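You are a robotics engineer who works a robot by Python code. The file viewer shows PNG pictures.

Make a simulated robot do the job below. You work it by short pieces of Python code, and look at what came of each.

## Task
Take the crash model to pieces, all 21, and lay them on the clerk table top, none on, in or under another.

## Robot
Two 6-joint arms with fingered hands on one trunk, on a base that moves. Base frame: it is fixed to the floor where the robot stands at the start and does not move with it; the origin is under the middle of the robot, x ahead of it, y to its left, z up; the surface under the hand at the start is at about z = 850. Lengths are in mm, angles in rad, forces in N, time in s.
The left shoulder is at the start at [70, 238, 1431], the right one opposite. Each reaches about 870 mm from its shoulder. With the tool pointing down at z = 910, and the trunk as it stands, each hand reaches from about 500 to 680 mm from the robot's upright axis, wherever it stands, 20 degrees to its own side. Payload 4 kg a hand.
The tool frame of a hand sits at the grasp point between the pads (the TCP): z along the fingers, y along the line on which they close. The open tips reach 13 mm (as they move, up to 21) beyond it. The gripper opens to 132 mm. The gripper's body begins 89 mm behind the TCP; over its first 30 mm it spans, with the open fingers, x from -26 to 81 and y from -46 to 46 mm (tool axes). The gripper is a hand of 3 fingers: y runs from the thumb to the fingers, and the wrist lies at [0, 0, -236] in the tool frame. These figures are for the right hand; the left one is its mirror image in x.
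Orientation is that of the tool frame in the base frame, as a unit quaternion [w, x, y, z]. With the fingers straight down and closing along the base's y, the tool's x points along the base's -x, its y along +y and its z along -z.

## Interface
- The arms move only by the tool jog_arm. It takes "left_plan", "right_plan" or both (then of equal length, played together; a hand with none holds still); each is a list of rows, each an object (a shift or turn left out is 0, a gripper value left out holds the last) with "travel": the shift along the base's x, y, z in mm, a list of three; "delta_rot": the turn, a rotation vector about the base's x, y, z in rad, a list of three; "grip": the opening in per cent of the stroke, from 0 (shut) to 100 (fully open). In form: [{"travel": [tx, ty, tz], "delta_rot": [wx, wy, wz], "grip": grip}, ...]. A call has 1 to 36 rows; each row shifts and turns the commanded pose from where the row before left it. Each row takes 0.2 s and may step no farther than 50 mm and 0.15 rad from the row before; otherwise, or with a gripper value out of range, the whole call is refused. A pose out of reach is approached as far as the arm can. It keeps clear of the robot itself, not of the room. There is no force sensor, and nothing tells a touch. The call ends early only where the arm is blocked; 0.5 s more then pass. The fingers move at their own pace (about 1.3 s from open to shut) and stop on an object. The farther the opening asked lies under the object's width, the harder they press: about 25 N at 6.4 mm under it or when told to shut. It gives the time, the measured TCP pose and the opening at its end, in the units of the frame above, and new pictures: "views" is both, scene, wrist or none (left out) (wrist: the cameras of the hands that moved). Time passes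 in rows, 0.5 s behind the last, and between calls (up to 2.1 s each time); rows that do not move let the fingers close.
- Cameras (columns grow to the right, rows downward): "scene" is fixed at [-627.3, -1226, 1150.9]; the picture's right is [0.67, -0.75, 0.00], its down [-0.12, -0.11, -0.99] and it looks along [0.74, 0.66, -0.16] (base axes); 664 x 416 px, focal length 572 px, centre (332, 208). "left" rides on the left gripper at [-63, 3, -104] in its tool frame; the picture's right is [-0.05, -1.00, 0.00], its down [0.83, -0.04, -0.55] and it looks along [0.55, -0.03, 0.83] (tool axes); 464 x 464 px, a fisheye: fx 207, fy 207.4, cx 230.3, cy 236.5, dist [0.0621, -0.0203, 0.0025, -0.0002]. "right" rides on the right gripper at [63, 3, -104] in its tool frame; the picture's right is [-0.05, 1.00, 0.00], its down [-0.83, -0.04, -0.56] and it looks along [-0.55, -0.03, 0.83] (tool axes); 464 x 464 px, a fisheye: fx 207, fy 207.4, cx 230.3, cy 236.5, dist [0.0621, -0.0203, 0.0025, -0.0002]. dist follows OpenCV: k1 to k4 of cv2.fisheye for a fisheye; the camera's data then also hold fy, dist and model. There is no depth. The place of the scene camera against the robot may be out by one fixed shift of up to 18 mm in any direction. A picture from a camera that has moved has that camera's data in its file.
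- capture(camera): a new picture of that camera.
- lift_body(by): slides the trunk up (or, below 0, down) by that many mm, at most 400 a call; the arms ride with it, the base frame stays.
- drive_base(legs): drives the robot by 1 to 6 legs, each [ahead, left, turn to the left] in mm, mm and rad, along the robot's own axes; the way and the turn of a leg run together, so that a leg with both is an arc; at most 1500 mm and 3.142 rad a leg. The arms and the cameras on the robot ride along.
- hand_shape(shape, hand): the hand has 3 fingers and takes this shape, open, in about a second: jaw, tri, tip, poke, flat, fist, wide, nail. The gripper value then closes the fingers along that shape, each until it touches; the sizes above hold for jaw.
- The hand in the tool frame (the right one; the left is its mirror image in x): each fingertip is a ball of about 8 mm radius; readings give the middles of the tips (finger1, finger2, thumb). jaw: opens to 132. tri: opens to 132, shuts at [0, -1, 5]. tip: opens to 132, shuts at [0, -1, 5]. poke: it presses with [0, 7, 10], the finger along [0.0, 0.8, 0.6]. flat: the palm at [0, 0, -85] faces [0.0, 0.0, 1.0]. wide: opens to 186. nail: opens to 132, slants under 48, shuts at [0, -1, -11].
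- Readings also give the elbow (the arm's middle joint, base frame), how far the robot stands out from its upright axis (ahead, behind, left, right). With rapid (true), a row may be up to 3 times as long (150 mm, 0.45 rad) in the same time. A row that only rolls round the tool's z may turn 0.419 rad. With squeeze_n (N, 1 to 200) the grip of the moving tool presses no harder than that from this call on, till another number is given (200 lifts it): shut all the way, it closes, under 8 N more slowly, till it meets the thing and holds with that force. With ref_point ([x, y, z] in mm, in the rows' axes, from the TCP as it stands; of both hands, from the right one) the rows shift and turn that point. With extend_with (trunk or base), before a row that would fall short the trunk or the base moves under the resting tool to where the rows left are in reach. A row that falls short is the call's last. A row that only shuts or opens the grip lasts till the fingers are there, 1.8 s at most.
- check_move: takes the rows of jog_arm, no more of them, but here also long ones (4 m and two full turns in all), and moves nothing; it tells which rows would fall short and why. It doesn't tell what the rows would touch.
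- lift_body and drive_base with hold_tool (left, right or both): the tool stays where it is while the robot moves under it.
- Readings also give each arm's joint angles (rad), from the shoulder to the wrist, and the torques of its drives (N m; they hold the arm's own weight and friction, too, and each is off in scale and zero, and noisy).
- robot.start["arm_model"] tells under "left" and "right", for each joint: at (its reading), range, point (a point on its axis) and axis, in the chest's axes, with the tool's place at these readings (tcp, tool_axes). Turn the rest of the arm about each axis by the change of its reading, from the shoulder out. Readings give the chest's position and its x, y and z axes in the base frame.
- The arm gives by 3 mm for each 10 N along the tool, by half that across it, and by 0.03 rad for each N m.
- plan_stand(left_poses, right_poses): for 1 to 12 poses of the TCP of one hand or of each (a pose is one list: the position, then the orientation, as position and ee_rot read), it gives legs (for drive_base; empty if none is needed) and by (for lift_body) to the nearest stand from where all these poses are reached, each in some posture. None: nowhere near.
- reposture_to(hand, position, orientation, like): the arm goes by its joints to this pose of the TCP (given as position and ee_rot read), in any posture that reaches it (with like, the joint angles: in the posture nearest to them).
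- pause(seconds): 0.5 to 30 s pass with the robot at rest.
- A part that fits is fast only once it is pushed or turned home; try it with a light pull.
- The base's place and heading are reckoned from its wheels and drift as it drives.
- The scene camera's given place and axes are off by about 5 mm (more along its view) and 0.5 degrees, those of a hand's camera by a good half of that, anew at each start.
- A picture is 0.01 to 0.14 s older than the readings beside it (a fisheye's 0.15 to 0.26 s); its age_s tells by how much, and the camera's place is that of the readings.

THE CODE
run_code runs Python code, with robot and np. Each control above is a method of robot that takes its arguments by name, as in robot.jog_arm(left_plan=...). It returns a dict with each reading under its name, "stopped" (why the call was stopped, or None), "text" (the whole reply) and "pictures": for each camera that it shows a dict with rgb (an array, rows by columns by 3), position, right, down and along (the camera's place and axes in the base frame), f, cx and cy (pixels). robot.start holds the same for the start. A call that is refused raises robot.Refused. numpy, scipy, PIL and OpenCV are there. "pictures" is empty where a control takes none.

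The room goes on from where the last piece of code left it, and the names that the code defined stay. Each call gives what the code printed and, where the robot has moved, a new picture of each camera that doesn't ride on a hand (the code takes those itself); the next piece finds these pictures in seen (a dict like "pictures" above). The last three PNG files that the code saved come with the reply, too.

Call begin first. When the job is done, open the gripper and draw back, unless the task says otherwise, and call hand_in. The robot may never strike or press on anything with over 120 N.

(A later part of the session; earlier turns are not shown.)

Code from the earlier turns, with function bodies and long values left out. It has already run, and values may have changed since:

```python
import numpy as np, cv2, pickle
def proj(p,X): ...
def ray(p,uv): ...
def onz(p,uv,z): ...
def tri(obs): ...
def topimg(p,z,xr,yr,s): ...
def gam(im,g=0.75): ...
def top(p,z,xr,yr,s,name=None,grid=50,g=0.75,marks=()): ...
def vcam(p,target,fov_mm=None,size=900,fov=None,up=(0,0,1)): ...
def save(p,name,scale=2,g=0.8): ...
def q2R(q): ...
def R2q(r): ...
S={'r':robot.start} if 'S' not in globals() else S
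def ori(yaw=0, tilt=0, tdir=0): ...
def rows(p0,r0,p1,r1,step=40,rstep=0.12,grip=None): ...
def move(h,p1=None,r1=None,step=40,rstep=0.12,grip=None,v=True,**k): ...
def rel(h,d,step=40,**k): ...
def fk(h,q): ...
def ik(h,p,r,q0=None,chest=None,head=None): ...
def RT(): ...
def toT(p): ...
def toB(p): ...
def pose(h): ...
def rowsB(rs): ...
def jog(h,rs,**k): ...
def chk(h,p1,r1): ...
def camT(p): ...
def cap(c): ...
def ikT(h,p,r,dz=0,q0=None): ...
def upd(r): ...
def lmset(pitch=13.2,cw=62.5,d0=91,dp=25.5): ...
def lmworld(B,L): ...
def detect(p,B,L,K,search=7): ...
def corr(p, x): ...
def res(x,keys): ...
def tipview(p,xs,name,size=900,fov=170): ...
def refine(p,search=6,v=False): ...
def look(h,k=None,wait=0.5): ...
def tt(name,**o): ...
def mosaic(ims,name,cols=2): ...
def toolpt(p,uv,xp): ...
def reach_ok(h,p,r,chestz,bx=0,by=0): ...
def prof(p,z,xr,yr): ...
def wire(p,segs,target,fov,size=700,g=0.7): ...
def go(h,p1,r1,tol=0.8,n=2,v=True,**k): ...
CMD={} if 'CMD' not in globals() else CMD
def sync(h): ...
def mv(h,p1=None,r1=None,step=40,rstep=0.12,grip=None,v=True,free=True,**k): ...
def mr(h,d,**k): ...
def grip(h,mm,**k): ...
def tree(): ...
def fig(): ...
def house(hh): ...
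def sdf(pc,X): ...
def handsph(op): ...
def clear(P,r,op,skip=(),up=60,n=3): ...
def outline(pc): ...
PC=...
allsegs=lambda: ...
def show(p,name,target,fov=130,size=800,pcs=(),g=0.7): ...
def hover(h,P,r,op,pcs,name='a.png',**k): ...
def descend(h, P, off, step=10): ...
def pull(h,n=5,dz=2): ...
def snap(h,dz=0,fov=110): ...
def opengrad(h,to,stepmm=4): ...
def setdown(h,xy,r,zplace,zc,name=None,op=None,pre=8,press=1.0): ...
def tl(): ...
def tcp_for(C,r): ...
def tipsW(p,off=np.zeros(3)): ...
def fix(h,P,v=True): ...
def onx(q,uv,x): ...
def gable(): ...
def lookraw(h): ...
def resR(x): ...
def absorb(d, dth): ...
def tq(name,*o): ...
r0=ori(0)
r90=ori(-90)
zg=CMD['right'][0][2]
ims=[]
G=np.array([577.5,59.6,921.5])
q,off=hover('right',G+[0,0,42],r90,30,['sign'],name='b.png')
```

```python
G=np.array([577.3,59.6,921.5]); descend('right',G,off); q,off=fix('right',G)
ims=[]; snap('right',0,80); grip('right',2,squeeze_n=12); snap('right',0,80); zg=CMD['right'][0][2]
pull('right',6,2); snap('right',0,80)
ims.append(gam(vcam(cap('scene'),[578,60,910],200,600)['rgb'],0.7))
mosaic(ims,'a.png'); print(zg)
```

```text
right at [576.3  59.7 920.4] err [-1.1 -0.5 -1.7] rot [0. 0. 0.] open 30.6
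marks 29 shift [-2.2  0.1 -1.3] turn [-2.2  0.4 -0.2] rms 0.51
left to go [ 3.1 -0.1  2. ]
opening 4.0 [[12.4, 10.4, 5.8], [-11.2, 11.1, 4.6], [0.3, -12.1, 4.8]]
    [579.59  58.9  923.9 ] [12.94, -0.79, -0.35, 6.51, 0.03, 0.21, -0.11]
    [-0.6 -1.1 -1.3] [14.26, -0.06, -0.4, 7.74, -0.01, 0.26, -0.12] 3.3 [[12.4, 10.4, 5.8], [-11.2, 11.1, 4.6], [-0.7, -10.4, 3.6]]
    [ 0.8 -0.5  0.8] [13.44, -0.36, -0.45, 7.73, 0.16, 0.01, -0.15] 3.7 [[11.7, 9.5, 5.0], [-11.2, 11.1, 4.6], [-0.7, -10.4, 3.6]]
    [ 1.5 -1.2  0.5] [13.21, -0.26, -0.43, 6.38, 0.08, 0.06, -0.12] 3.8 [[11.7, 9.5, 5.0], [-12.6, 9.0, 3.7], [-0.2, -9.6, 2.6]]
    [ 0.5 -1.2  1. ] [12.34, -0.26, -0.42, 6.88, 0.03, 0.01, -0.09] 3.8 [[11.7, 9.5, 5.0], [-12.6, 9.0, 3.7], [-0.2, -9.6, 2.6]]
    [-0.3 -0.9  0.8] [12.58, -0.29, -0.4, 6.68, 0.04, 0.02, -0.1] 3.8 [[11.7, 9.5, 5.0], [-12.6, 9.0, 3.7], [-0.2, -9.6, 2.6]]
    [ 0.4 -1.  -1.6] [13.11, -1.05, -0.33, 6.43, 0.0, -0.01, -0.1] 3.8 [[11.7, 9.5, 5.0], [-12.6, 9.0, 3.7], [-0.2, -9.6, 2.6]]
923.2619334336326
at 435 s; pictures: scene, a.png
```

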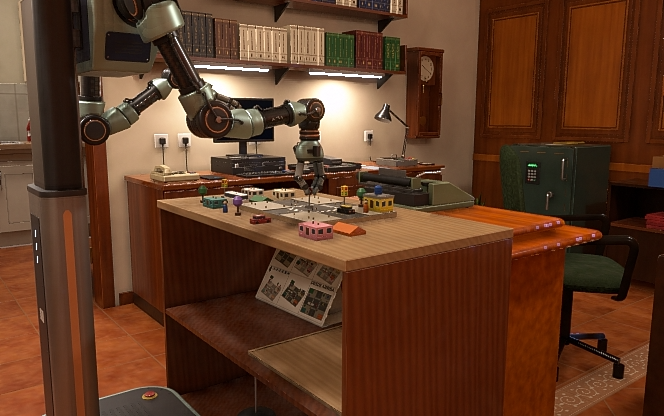

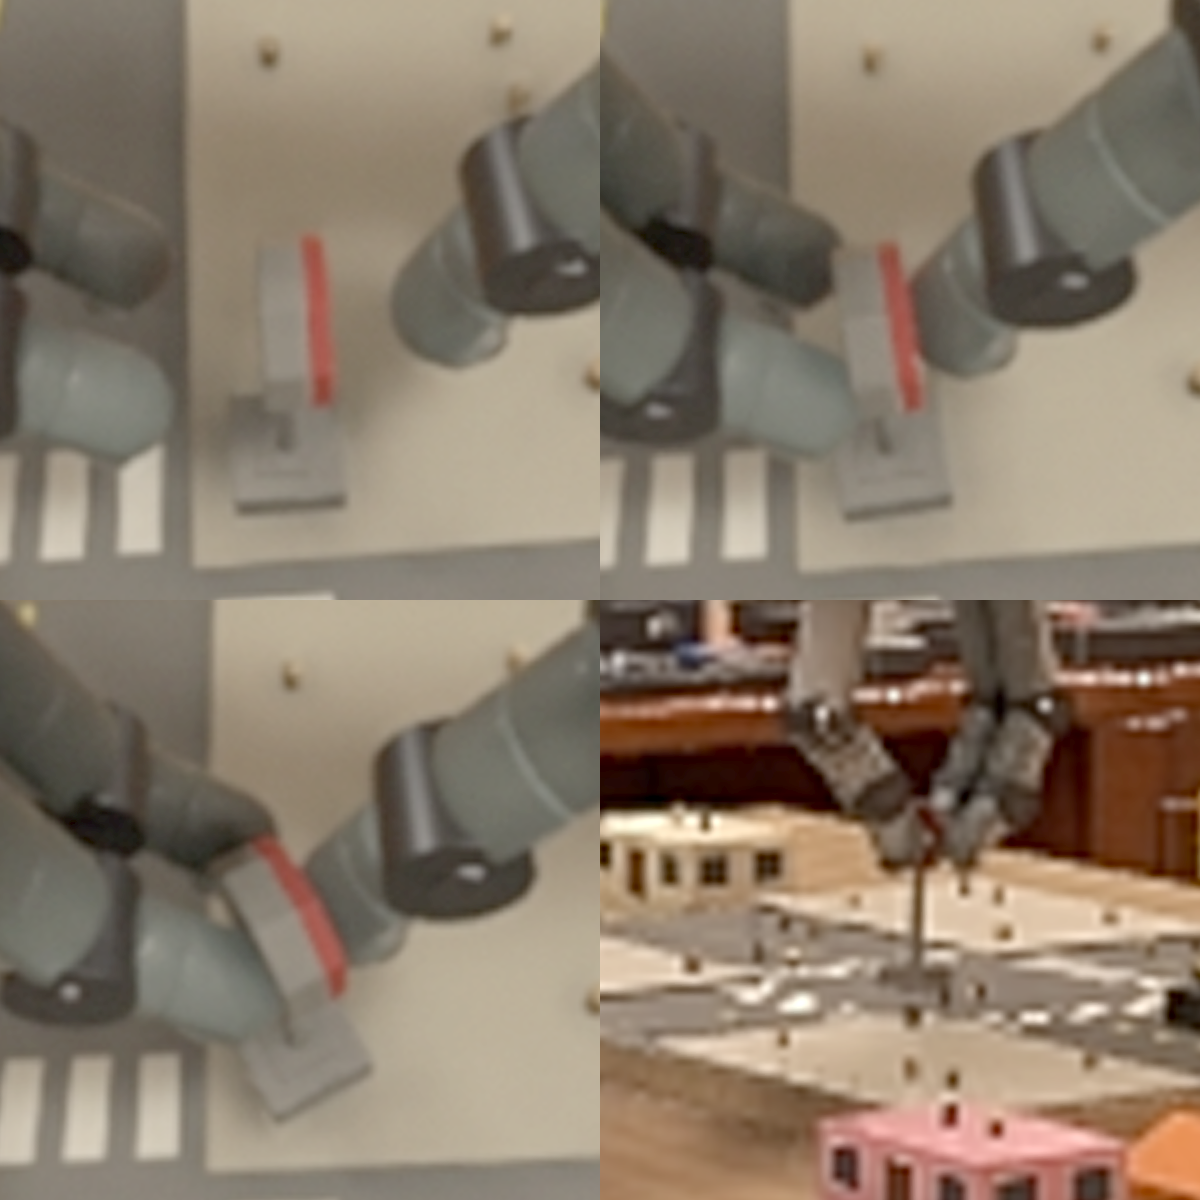

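```python
ims=[]
mr('right',[0,0,10],step=4,v=False); snap('right',-15,100)
mv('right',[432,15,945],step=10); snap('right',-15,100)
mv('right',[432,15,zg-19+6],step=6); snap('right',-15,100)
ims.append(gam(vcam(cap('scene'),[432,15,890],160,600)['rgb'],0.7))
mosaic(ims,'a.png')
```

```text
right at [432.4  13.5 945.8] err [ 0.4 -1.5  0.8] rot [-1. -2.  2.] open 3.8
right at [431.8  13.7 911.8] err [-0.2 -1.3  1.5] rot [2. 2. 1.] open 3.8
at 441 s; pictures: scene, a.png
```

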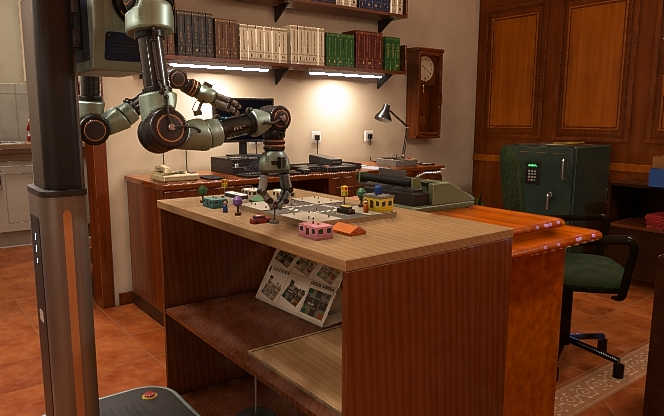

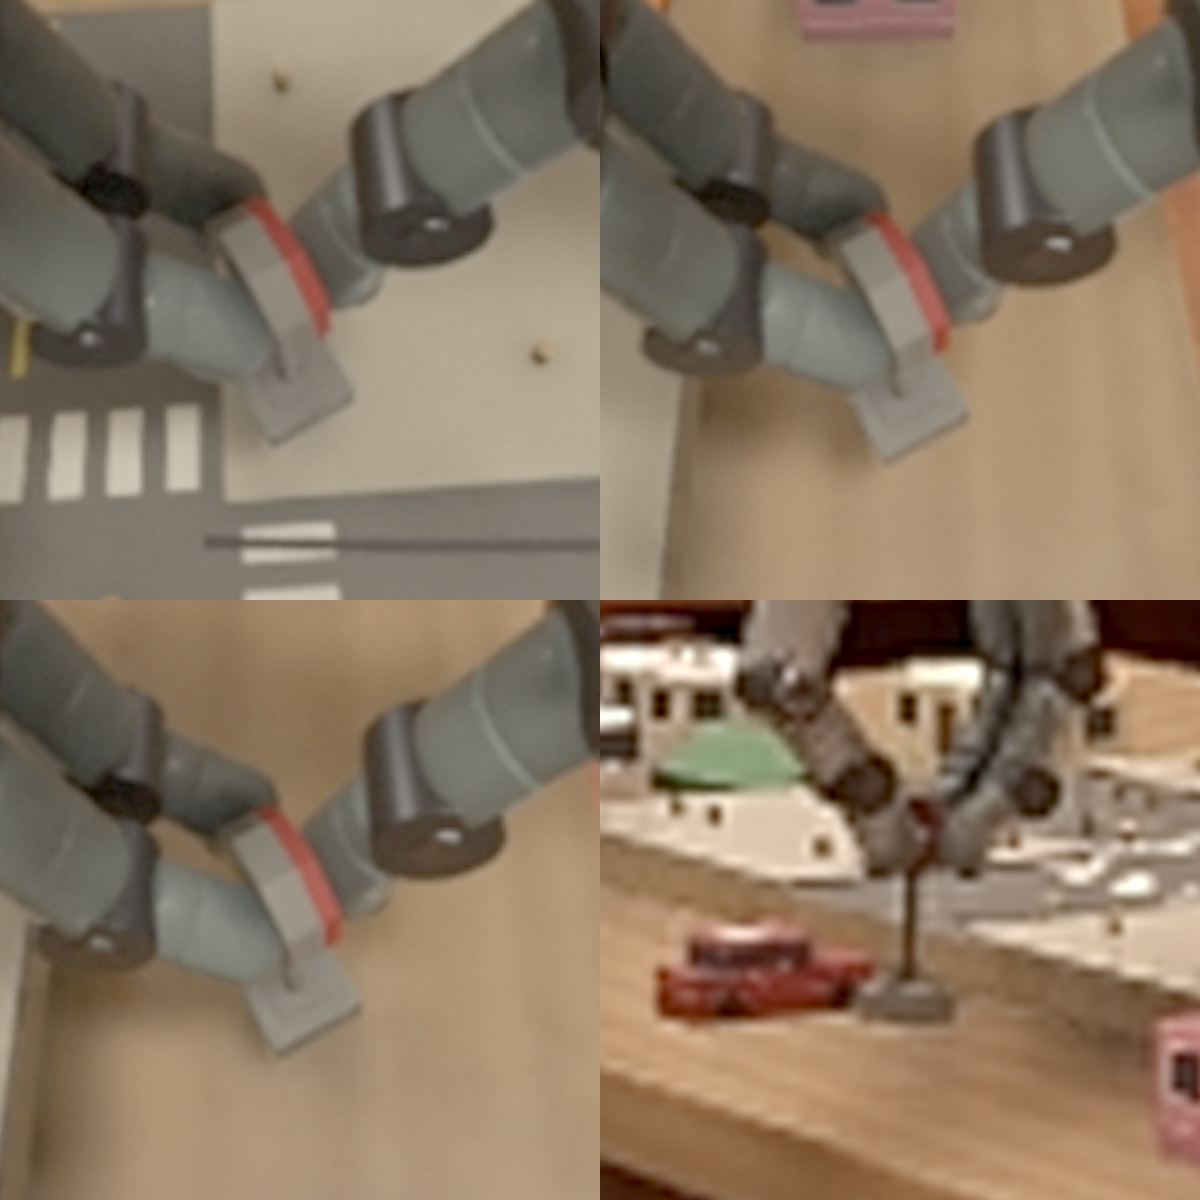

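```python
ims=[]
mr('right',[0,0,-6.5],step=2,free=False); snap('right',-15,100)
opengrad('right',40); snap('right',-15,100)
mr('right',[0,0,60],step=12); PC['sign']['at']=[432,14,848,25]
G=np.array([672.3,-6,882]); print(clear(G,r90,38,skip=['taxi']),chk('right',G,r90))
mv('right',[600,-6,965],r90,grip=38/1.32,v=False)
q,off=hover('right',G+[0,0,65],r90,38,['taxi'],name='b.png')
mosaic(ims,'a.png')
```

```text
right at [432.4  14.4 904.7] err [ 0.4 -0.3  0.5] rot [-0. -0. -1.] open 3.8
opened 39.9
right at [431.2  14.7 964.1] err [-0.7  0.1 -0.1] rot [-0. -0. -1.] open 40.0
[(4.3, 'board'), (9.7, 'orange'), (17.4, 'slab')] every row is in reach
right at [672.1  -5.7 948.1] err [-0.2  0.3  1.1] rot [-0.  3. -3.] open 38.9
marks 26 shift [-0.8  1.  -1.7] turn [-1.7  0.7  0.3] rms 0.26
TCP offset [-0.9  0.8 -1.5]
at 449 s; pictures: scene, b.png, a.png
```

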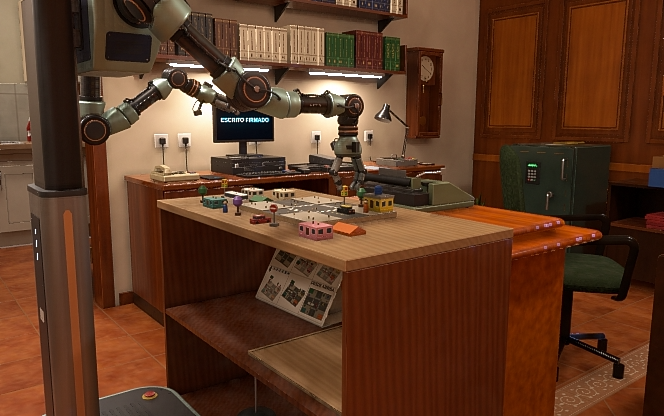

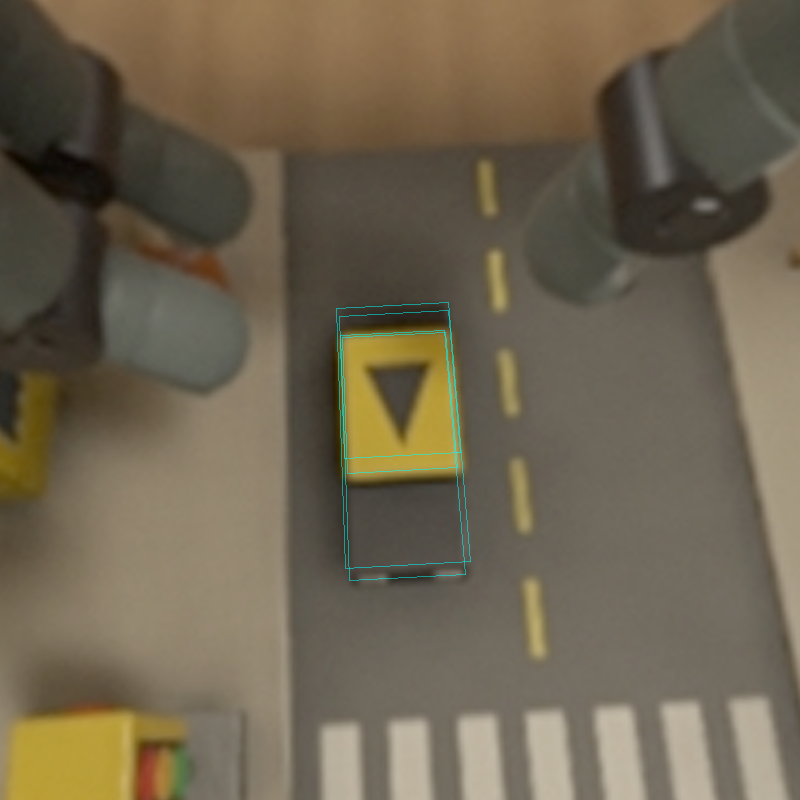

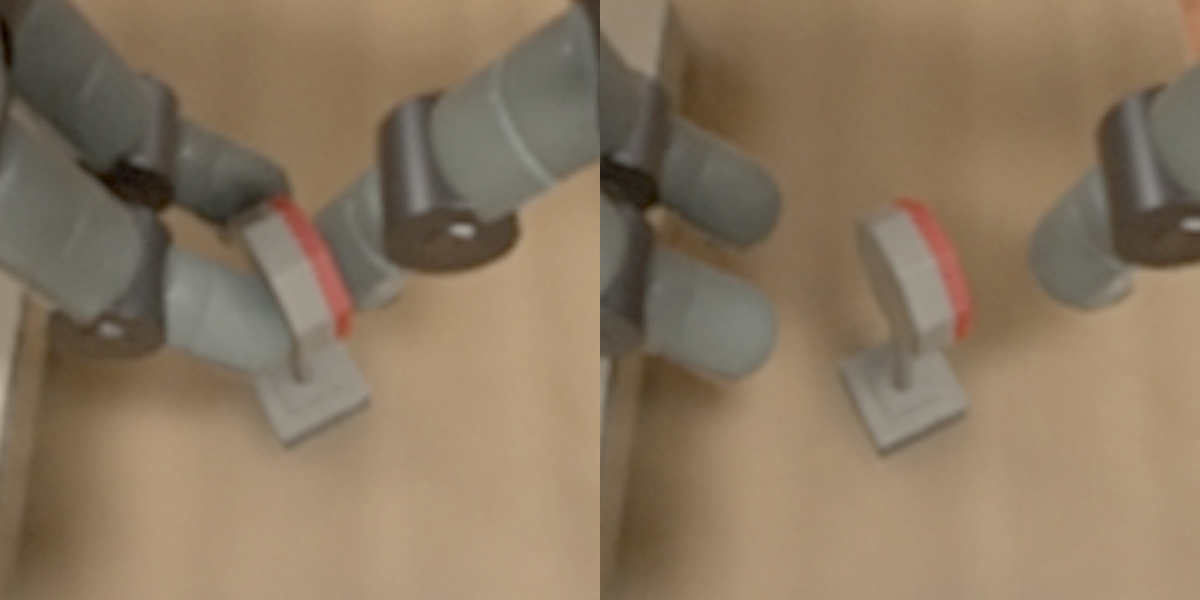

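```python
G=np.array([672.2,-4.5,882.5]); grip('right',33); descend('right',G+[0,0,6],off); q,off=fix('right',G+[0,0,3]); grip('right',28); mr('right',[0,0,-2.5],free=False)
print(pose('right')[0],S['r']['right_joint torques'])
ims=[]; snap('right',0,100); grip('right',17,squeeze_n=18); snap('right',0,100); zg=CMD['right'][0][2]
pull('right',7,2); snap('right',0,100)
mosaic(ims,'a.png'); print(zg)
```

```text
opening 31.6 [[11.4, 23.0, 4.9], [-12.9, 24.2, 4.5], [-1.0, -24.1, 3.9]]
right at [673.3  -5.9 889. ] err [-0.4 -0.4 -1.7] rot [ 1.  0. -1.] open 32.4
marks 15 shift [-1.7  0.7 -0.7] turn [-0.  -0.3  0.3] rms 0.41
left to go [ 0.   0.9 -3.1]
opening 25.9 [[12.3, 20.6, 6.2], [-12.6, 22.1, 4.8], [-0.4, -23.0, 4.5]]
right at [674.1  -5.4 885.5] err [ 0.5 -0.6  0.3] rot [ 1.  0. -1.] open 26.2
[674.12  -5.43 885.5 ] [18.49, 0.88, -0.38, 6.08, 0.09, 0.17, -0.15]
opening 22.2 [[11.6, 17.2, 3.3], [-12.1, 18.4, 3.9], [0.1, -17.9, 2.6]]
    [672.59  -5.42 884.8 ] [19.51, 0.42, -0.4, 7.1, 0.09, 0.64, -0.12]
    [-0.4 -1.4 -0.7] [19.66, 0.17, -0.31, 7.93, 0.15, 0.94, -0.06] 21.4 [[12.4, 15.6, 3.8], [-12.5, 16.2, 3.9], [0.1, -17.9, 2.6]]
    [-0.3 -0.3 -0. ] [19.76, 0.55, -0.38, 7.59, 0.17, 0.62, -0.07] 21.4 [[12.4, 15.6, 3.8], [-12.5, 16.2, 3.9], [0.1, -17.9, 2.6]]
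    [0.2 1.6 1.1] [20.05, 0.49, -0.44, 7.54, 0.19, 0.72, -0.07] 21.4 [[12.4, 15.6, 3.8], [-12.5, 16.2, 3.9], [0.1, -17.9, 2.6]]
    [-0.7  0.3 -1.7] [20.22, 0.43, -0.38, 7.42, 0.14, 0.63, -0.11] 21.3 [[12.4, 15.6, 3.8], [-12.5, 16.2, 3.9], [0.1, -17.9, 2.6]]
    [-0.5 -0.4  1.4] [17.35, 1.01, -0.33, 6.37, 0.1, 0.0, -0.05] 21.3 [[12.4, 15.6, 3.8], [-12.5, 16.2, 3.9], [0.1, -17.9, 2.6]]
    [ 0.4  0.4 -0.3] [17.67, 0.55, -0.31, 6.51, 0.08, 0.03, -0.06] 21.3 [[12.4, 15.6, 3.8], [-12.5, 16.2, 3.9], [0.1, -17.9, 2.6]]
    [-0.1  0.3  0.7] [17.9, 0.97, -0.41, 5.92, 0.05, -0.02, -0.14] 21.3 [[12.4, 15.6, 3.8], [-12.5, 16.2, 3.9], [0.1, -17.9, 2.6]]
885.2177128334981
at 460 s; pictures: scene, a.png
```

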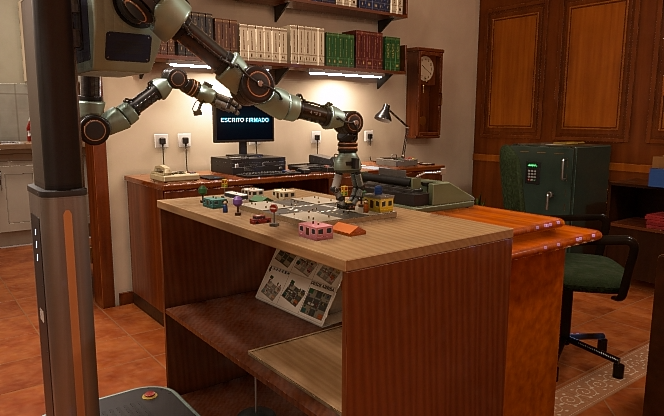

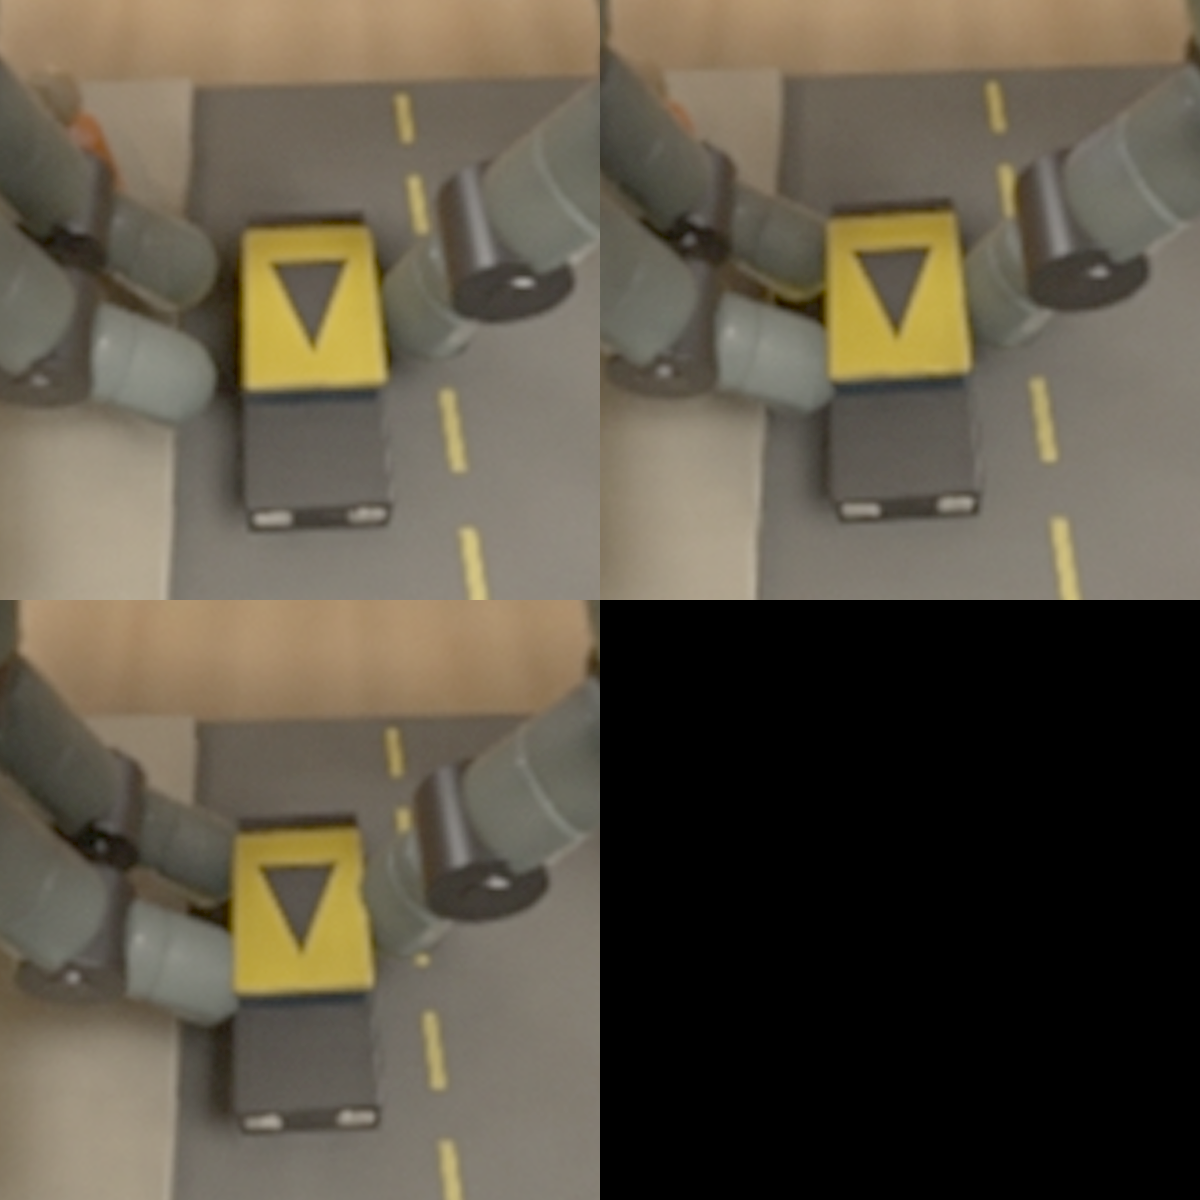

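```python
ims=[]
mr('right',[0,0,15],step=5,v=False); snap('right',0,100)
mv('right',[600,-50,915],step=12,v=False); mv('right',[425,-62,915],step=15); snap('right',0,100)
print(clear([425,-62,870],r90,42,skip=['taxi']))
mv('right',[425,-62,880],step=8)
def feel(h,zmin,dz=1.5,thr=0.7):
    t0=S['r'][h+'_joint torques'][3]
    while CMD[h][0][2]-dz>=zmin-1e-6:
        mr(h,[0,0,-dz],free=False,v=False); t=S['r'][h+'_joint torques']
        print('   ',round(CMD[h][0][2],1),pose(h)[0][2],t)
        if t0-t[3]>thr: break
feel('right',868,thr=0.9); snap('right',0,100)
mosaic(ims,'a.png')
```

```text
right at [426.1 -62.1 917.5] err [ 1.1 -0.1  2.5] rot [ 0. -1.  0.] open 20.9
[(23.8, 'board'), (47.1, 'sign'), (47.3, 'pink')]
right at [425.9 -62.9 879.3] err [ 0.9 -0.9 -0.7] rot [ 0. -1.  0.] open 20.9
    878.3 878.1 [5.91, 4.27, -0.33, 6.01, -0.02, 0.13, -0.12]
    876.8 876.7 [5.91, 4.16, -0.36, 6.0, -0.03, 0.13, -0.13]
    875.3 876.1 [5.96, 4.23, -0.38, 6.03, -0.05, 0.13, -0.13]
    873.8 874.6 [5.0, 4.96, -0.38, 5.99, 0.07, 0.18, -0.13]
    872.3 873.1 [5.02, 4.11, -0.37, 6.02, -0.07, 0.14, -0.11]
    870.8 872.3 [4.94, 4.24, -0.34, 5.7, -0.12, 0.1, -0.12]
    869.3 871.8 [3.97, 3.93, -0.38, 4.65, -0.24, 0.11, -0.13]
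at 472 s; pictures: scene, a.png
```

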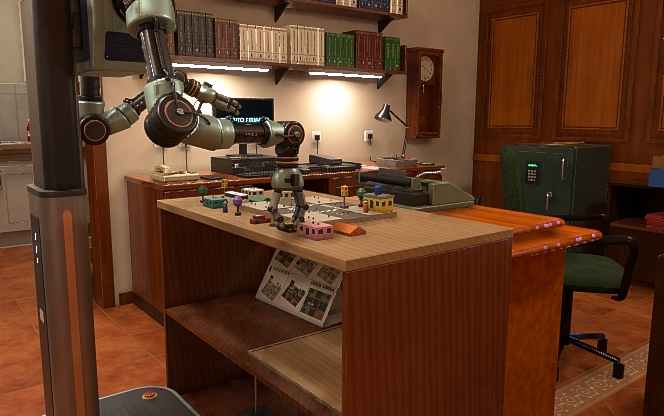

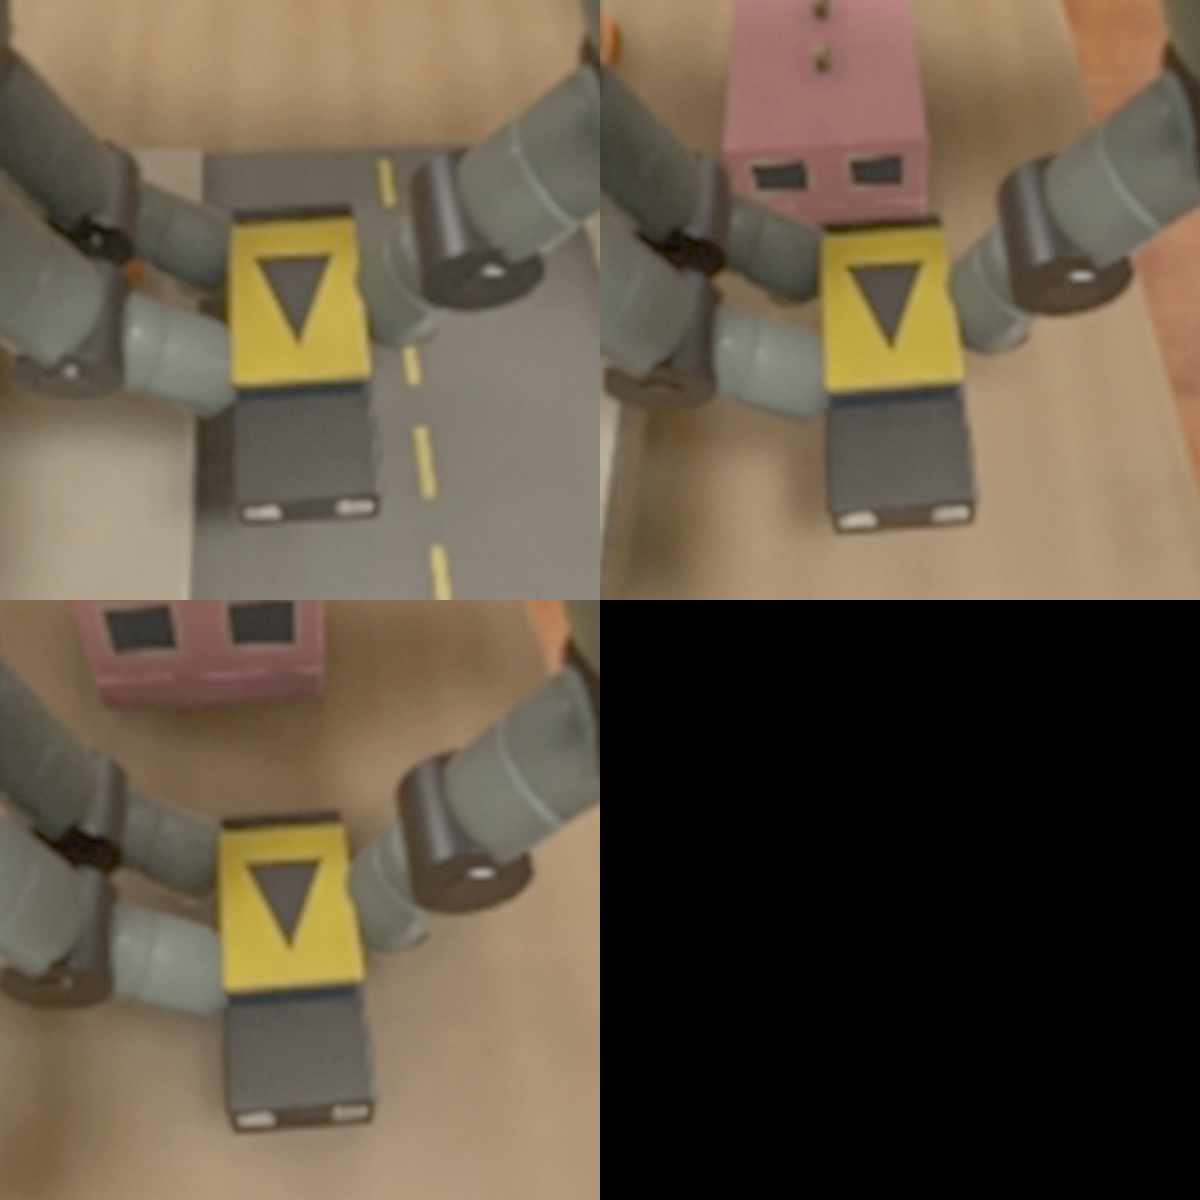

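```python
mr('right',[0,0,1.5],free=False,v=False); opengrad('right',42)
mr('right',[0,0,95],step=20); PC['taxi']['at']=[425,-59,848,90]
mv('right',[600,-20,985],ori(-180),rstep=0.14,grip=36/1.32)
r60=ori(-180,60,0); G=tcp_for([714.8,59.6,923.3],r60)
print(clear(G,r60,36,skip=['tlB']),ikT('right',G,r60))
mv('right',[690,40,1000],r60)
q,off=hover('right',G+[0,0,45],r60,36,['tlB'])
rp=ori(-205,60,-25); print(ikT('right',[575,-295,906],rp),clear([575,-295,906],rp,40,skip=['tlB']),chk('right',[575,-295,985],rp))
```

```text
opened 41.7
right at [427.8 -63.5 965.4] err [ 2.5 -1.2 -0.4] rot [ 0. -1. -2.] open 42.2
right at [600.1 -19.3 985.9] err [0.1 0.7 0.9] rot [ 1. 10.  2.] open 35.7
[(32.7, 'slab'), (33.4, 'treeB'), (37.7, 'yellow')] (array([ 0.15,  0.01,  0.  ,  1.27,  0.02, -0.37,  1.57]), 0.0, array([ 199.,   60., 1121.]))
right at [689.2  40.1 999.1] err [-0.8  0.1 -0.9] rot [-1. -3.  2.] open 35.7
right at [711.6  60.4 971.7] err [0.8 0.8 1.1] rot [-1. -3.  2.] open 35.7
marks 18 shift [-0.4 -1.1  0.7] turn [ 1.1  0.4 -1. ] rms 0.29
TCP offset [-0.4 -1.1  0.7]
(array([-0.11,  0.63,  0.  ,  1.18, -0.27, -0.2 ,  2.62]), 0.0, array([ 122., -123., 1172.])) [(52.0, 'oroof'), (76.7, 'pink'), (155.0, 'board')] every row is in reach
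at 483 s; pictures: scene, a.png
```

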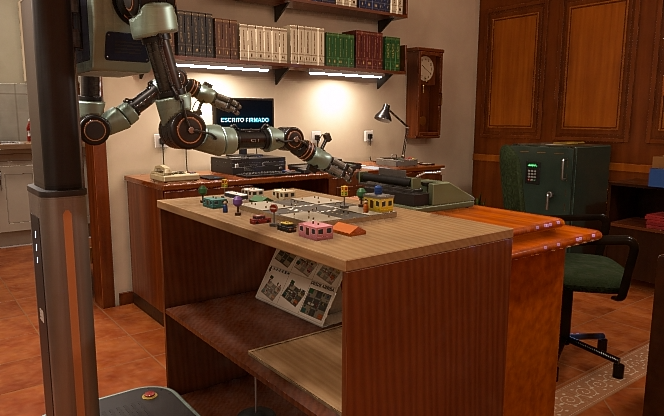

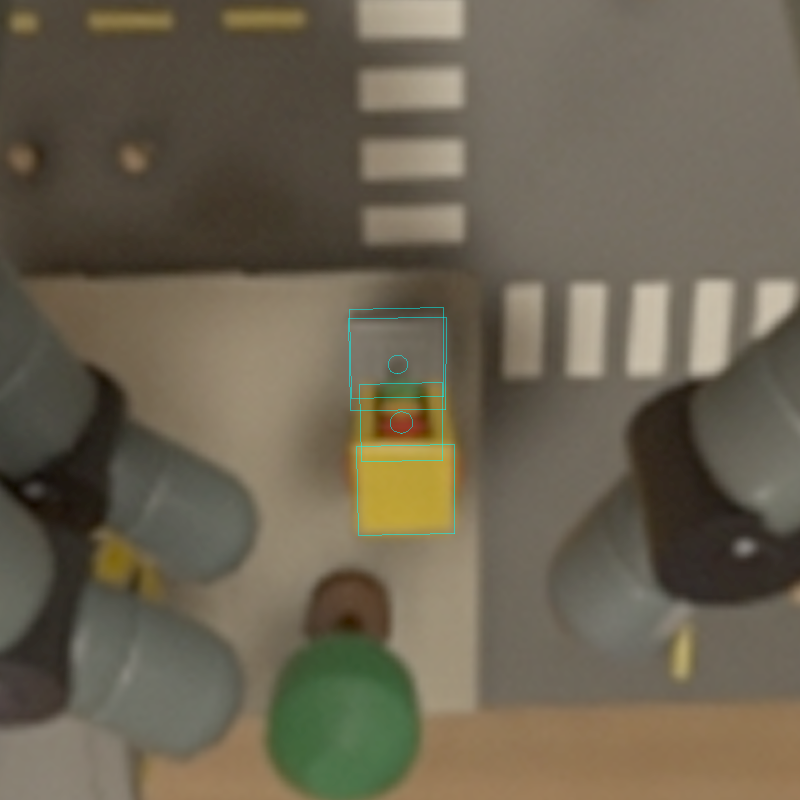

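```python
descend('right',G,off); q,off=fix('right',G)
ims=[]; snap('right',0,90); grip('right',7,squeeze_n=20); p1=snap('right',0,90); print(tipsW(p1,off)); zg=CMD['right'][0][2]
pull('right',6,2); snap('right',0,90)
mosaic(ims,'a.png'); print(zg)
```

```text
right at [710.   59.5 922.3] err [-0.6 -0.6 -1.8] rot [-2. -1.  0.] open 35.7
marks 20 shift [-0.7  0.1  0.1] turn [ 0.7  2.7 -1.4] rms 0.22
left to go [ 1.9 -0.2  3.1]
opening 13.6 [[11.8, 12.7, 4.4], [-12.1, 12.8, 5.0], [0.2, -13.4, 3.3]]
[[720.69  48.05 933.59]
 [709.31  47.9  912.57]
 [713.9   74.12 924.06]]
    [712.    60.63 925.6 ] [10.29, -0.61, -0.35, 7.23, 0.0, 0.88, -0.11]
    [-0.1  1.2 -0. ] [9.77, -0.22, -0.39, 7.45, 0.01, 0.86, -0.1] 13.6 [[11.8, 12.7, 4.4], [-12.1, 12.8, 5.0], [0.2, -13.4, 3.3]]
    [-0.1 -1.7 -1.8] [10.44, -0.81, -0.43, 7.12, -0.07, 0.87, -0.1] 13.6 [[11.8, 12.7, 4.4], [-12.1, 12.8, 5.0], [0.2, -13.4, 3.3]]
    [-0.3  0.7 -1. ] [9.87, -0.2, -0.45, 7.59, -0.02, 0.83, -0.07] 13.6 [[11.8, 12.7, 4.4], [-12.1, 12.8, 5.0], [0.2, -13.4, 3.3]]
    [-1.  -0.5 -2.4] [9.82, -0.22, -0.38, 7.48, 0.02, 0.84, -0.1] 13.6 [[11.8, 12.7, 4.4], [-12.1, 12.8, 5.0], [0.2, -13.4, 3.3]]
    [-1.2 -0.9 -0.6] [9.97, -1.05, -0.37, 7.69, -0.07, 0.94, -0.08] 13.6 [[11.8, 12.7, 4.4], [-12.1, 12.8, 5.0], [0.2, -13.4, 3.3]]
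    [-0.8 -0.  -2. ] [9.83, -0.28, -0.37, 7.55, 0.0, 0.85, -0.09] 13.6 [[11.8, 12.7, 4.4], [-12.1, 12.8, 5.0], [0.2, -13.4, 3.3]]
926.0002897377432
at 492 s; pictures: scene, a.png
```

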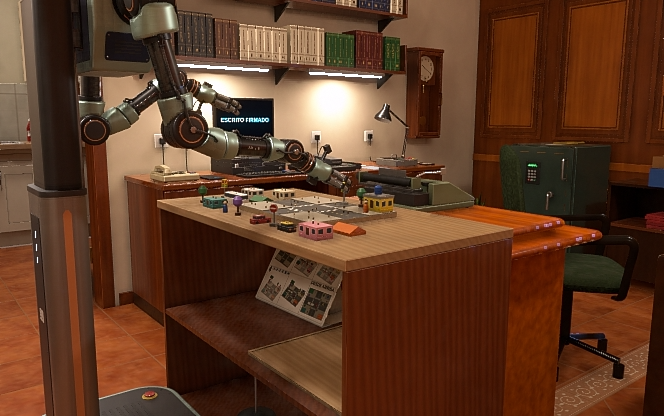

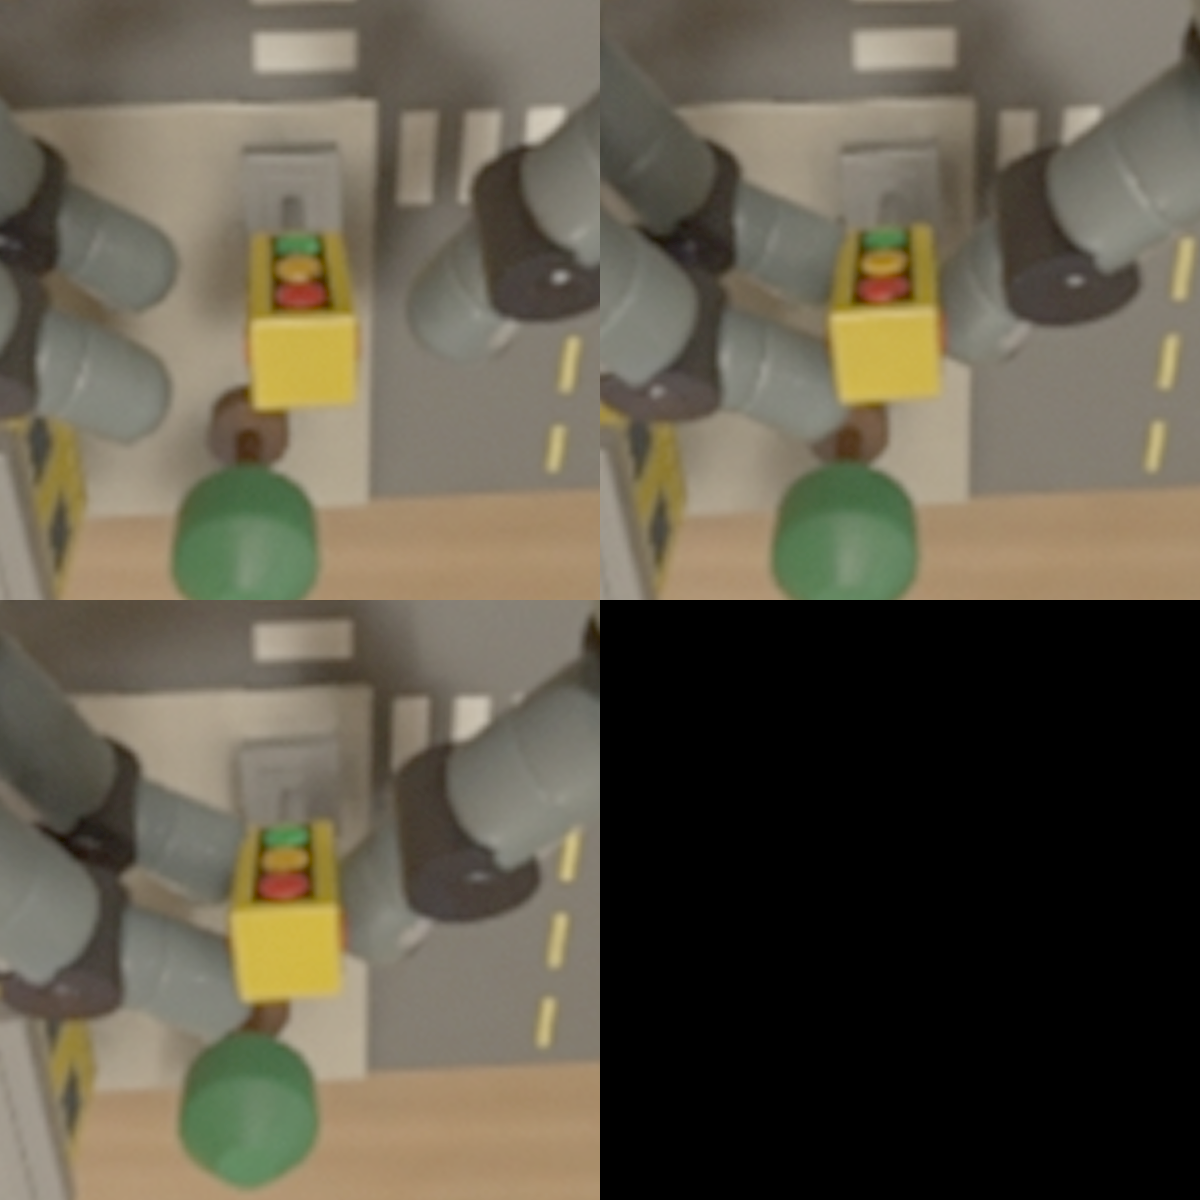

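```python
print(clear([555,-295,906],rp,40,skip=['tlB']),ikT('right',[555,-295,906],rp),ikT('right',[555,-295,985],rp))
mr('right',[0,0,48],step=12,v=False)
mv('right',[630,20,986],step=25,v=False)
setdown('right',[560,-295],rp,zg-19.5,985,press=0.3)
ims=[]; snap('right',-20,130); opengrad('right',40); snap('right',-20,130)
mr('right',[0,0,75],step=15); PC['tlB']['at']=[564,-297,848,-25]
mosaic(ims,'a.png')
```

```text
[(50.1, 'oroof'), (66.7, 'pink'), (155.0, 'board')] (array([-0.18,  0.65,  0.  ,  1.24, -0.38, -0.21,  2.78]), 0.0, array([ 103., -130., 1178.])) (array([-0.34,  0.87,  0.  ,  1.55, -0.18, -0.42,  2.82]), 0.0, array([  80., -181., 1230.]))
right at [ 558.7 -294.6  915.4] err [-1.3  0.4  0.9] rot [ 4.  3. -2.] open 12.7
    [5.15, 9.16, -0.42, 4.76, -0.11, 0.48, -0.14] 12.7
right at [ 559.6 -294.   906. ] err [ 0.   0.9 -0.2] rot [ 3.  2. -1.] open 12.7
    [5.21, 8.33, -0.41, 4.68, -0.22, 0.43, -0.05] 12.7
opened 39.6
right at [ 560.3 -295.4  981.1] err [ 0.7 -0.5 -0.1] rot [ 3.  2. -1.] open 39.6
at 504 s; pictures: scene, a.png
```

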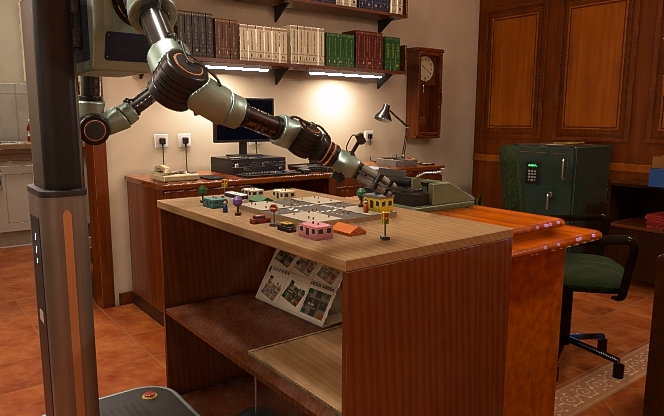

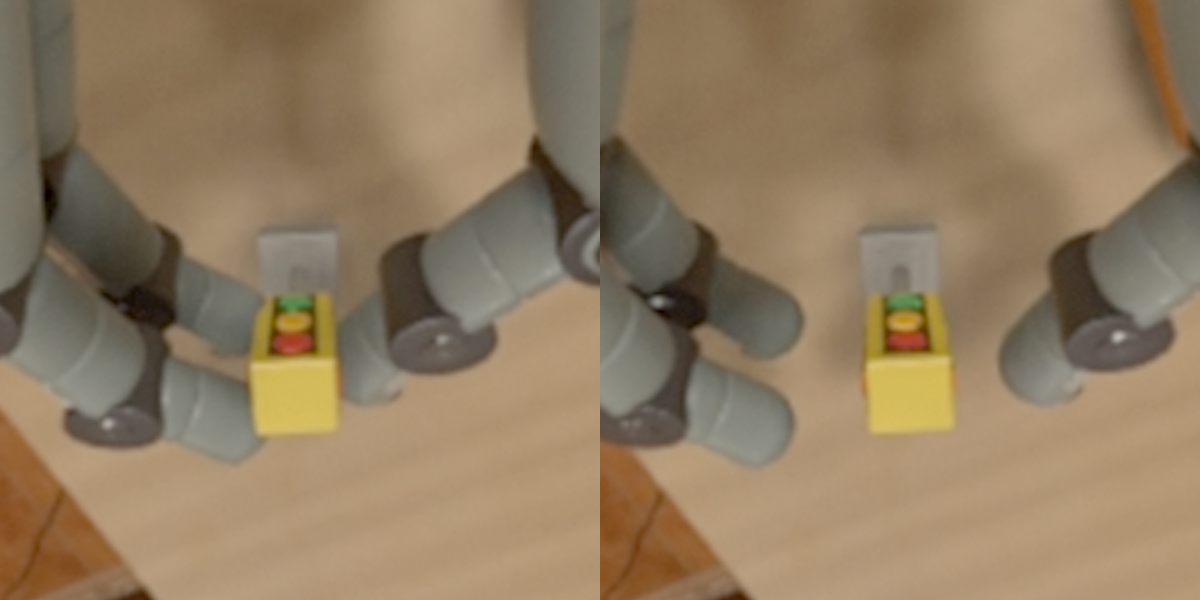

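```python
mv('right',[600,-120,1000],ori(-180,35,0),v=False)
mv('right',[640,-80,1010],ori(-180),v=False)
mv('right',[650,-70,1010],ori(-90),rstep=0.14,v=False)
mv('right',[690,-60,1000],ori(0),rstep=0.14)
r=upd(robot.drive_base(legs=[[0,-55,0],[30,0,0]])); upd(robot.pause(seconds=1)); sync('left'); sync('right'); print(toT(S['r']['chest position']),pose('right')[0],pose('left')[0])
r=upd(robot.lift_body(by=-141,hold_tool='right')); sync('left'); sync('right'); print(toT(S['r']['chest position']),pose('right')[0],pose('left')[0],toT(S['r']['right_elbow']))
q,off=hover('right',[772.7,-34,985],ori(0),42,['tank','slab','yellow'])
for P,t in [([773,-34,932],0),([773,-34,916],0),([773,-34,916],4),([773,-34,890],8),([773,48,914],0),([717,-42,886],0)]: print(P,t,ikT('right',P,ori(0,t,0)))
```

```text
right at [ 689.8  -58.9 1002.5] err [-0.2  1.1  2.5] rot [ 2.  4. -4.] open 39.6
[  82.28  247.05 1431.9 ] [ 719.48 -116.   1001.4 ] [ 620.66  498.44 1178.5 ]
[  83.9   246.55 1291.9 ] [ 719.77 -115.94 1001.7 ] [ 620.72  498.66 1037.1 ] [ 422.95  -69.09 1138.4 ]
right at [770.6 -34.1 985.2] err [-2.1 -0.1  0.2] rot [-0.  2.  2.] open 41.6
marks 25 shift [ 0.1  1.1 -0.2] turn [-0.6 -0.7  1.2] rms 0.11
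TCP offset [ 0.2  1.1 -0.2]
[773, -34, 932] 0 (array([ 1.18,  0.07,  0.  ,  0.39,  0.03, -1.57, -1.63]), 0.0, array([ 458.,  -13., 1198.]))
[773, -34, 916] 0 (array([ 1.25,  0.07,  0.  ,  0.21,  0.02, -1.46, -1.64]), 0.0, array([ 464.,  -13., 1218.]))
[773, -34, 916] 4 (array([ 1.03,  0.07,  0.  ,  0.64,  0.04, -1.59, -1.63]), 0.0, array([ 441.,  -14., 1153.]))
[773, -34, 890] 8 (array([ 0.92,  0.08,  0.  ,  0.75,  0.05, -1.53, -1.63]), 0.0, array([ 424.,  -15., 1123.]))
[773, 48, 914] 0 (array([ 1.25, -0.06,  0.  ,  0.19, -0.02, -1.44, -1.51]), 0.1, array([ 465.,   29., 1221.]))
[717, -42, 886] 0 (array([ 0.81,  0.1 ,  0.  ,  0.95,  0.07, -1.76, -1.63]), 0.0, array([ 402.,  -22., 1093.]))
at 522 s; pictures: scene, a.png
```

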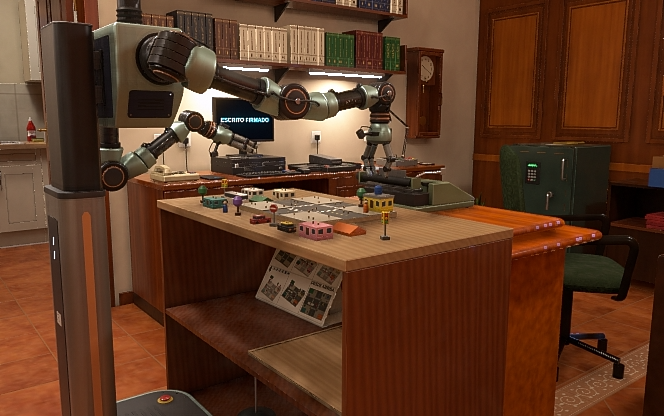

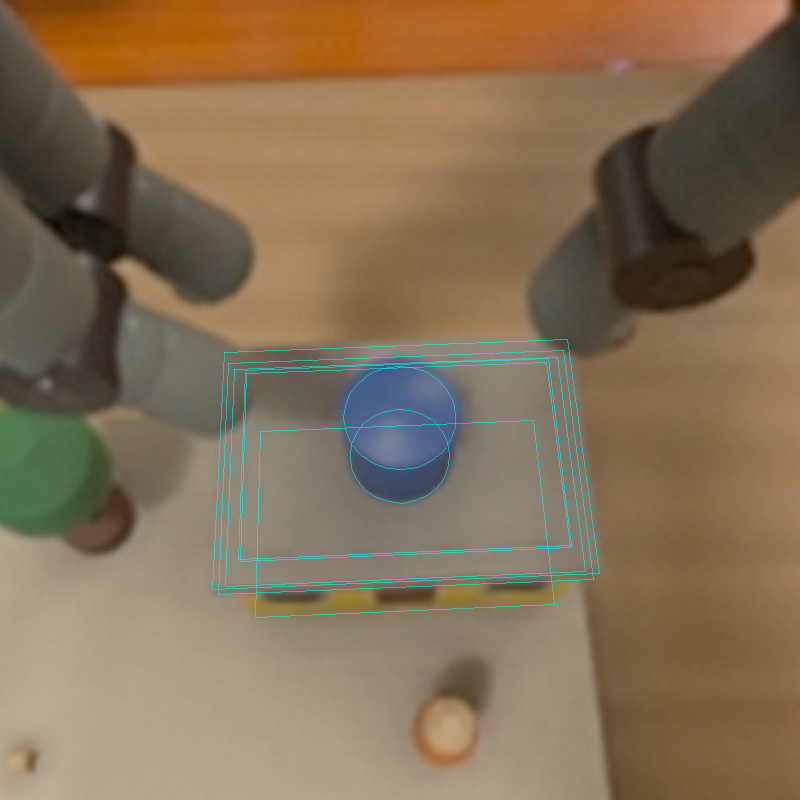

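```python
G=np.array([773,-35.6,934]); descend('right',G,off); q,off=fix('right',G)
ims=[]; snap('right',0,120); grip('right',13,squeeze_n=14); snap('right',0,120); zg=CMD['right'][0][2]
pull('right',7,2); snap('right',0,120)
ims.append(gam(vcam(cap('scene'),[773,-34,920],200,600)['rgb'],0.7))
mosaic(ims,'a.png'); print(zg)
```

```text
right at [774.3 -37.3 933.8] err [ 1.3  0.5 -1.6] rot [-0.  2.  1.] open 41.6
marks 19 shift [-0.4  0.3 -0.3] turn [ 0.1 -0.5  1.2] rms 0.13
left to go [-1.1  1.2  0.1]
opening 19.6 [[12.5, 18.0, 4.8], [-12.3, 15.0, 4.4], [-0.1, -15.3, 2.1]]
    [773.58 -37.51 934.6 ] [20.66, -0.36, -0.39, 6.73, 0.12, 0.02, -0.1]
    [1.3 1.2 1. ] [20.33, -0.89, -0.33, 6.71, 0.06, 0.03, -0.08] 19.9 [[11.5, 17.1, 5.4], [-12.3, 15.0, 4.4], [-0.1, -15.3, 3.0]]
    [ 0.7  1.6 -0.8] [21.2, -0.89, -0.39, 6.54, -0.08, 0.13, -0.06] 19.9 [[11.5, 17.1, 5.4], [-12.3, 15.0, 4.4], [-0.1, -15.3, 3.0]]
    [1.3 0.4 1.1] [20.45, 0.16, -0.42, 6.38, -0.06, 0.11, -0.14] 19.9 [[11.5, 17.1, 5.4], [-12.3, 15.0, 4.4], [-0.1, -15.3, 3.0]]
    [-0.2  0.1 -0.1] [20.49, -0.23, -0.43, 6.84, 0.05, -0.03, -0.09] 19.9 [[11.5, 17.1, 5.4], [-12.3, 15.0, 4.4], [-0.1, -15.3, 3.0]]
    [ 1.1  0.3 -0.1] [20.58, -0.69, -0.3, 6.95, 0.01, -0.03, -0.08] 19.9 [[11.5, 17.1, 5.4], [-12.3, 15.0, 4.4], [-0.1, -15.3, 3.0]]
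    [ 1.9  0.7 -0.5] [20.19, -0.68, -0.38, 6.7, 0.01, -0.02, -0.09] 19.9 [[11.5, 17.1, 5.4], [-12.3, 15.0, 4.4], [-0.1, -15.3, 3.0]]
    [-0.8  0.5 -0.7] [20.23, -0.59, -0.37, 6.66, 0.02, 0.02, -0.09] 19.9 [[11.5, 17.1, 5.4], [-12.3, 15.0, 4.4], [-0.1, -15.3, 3.0]]
934.967962761245
at 530 s; pictures: scene, a.png
```

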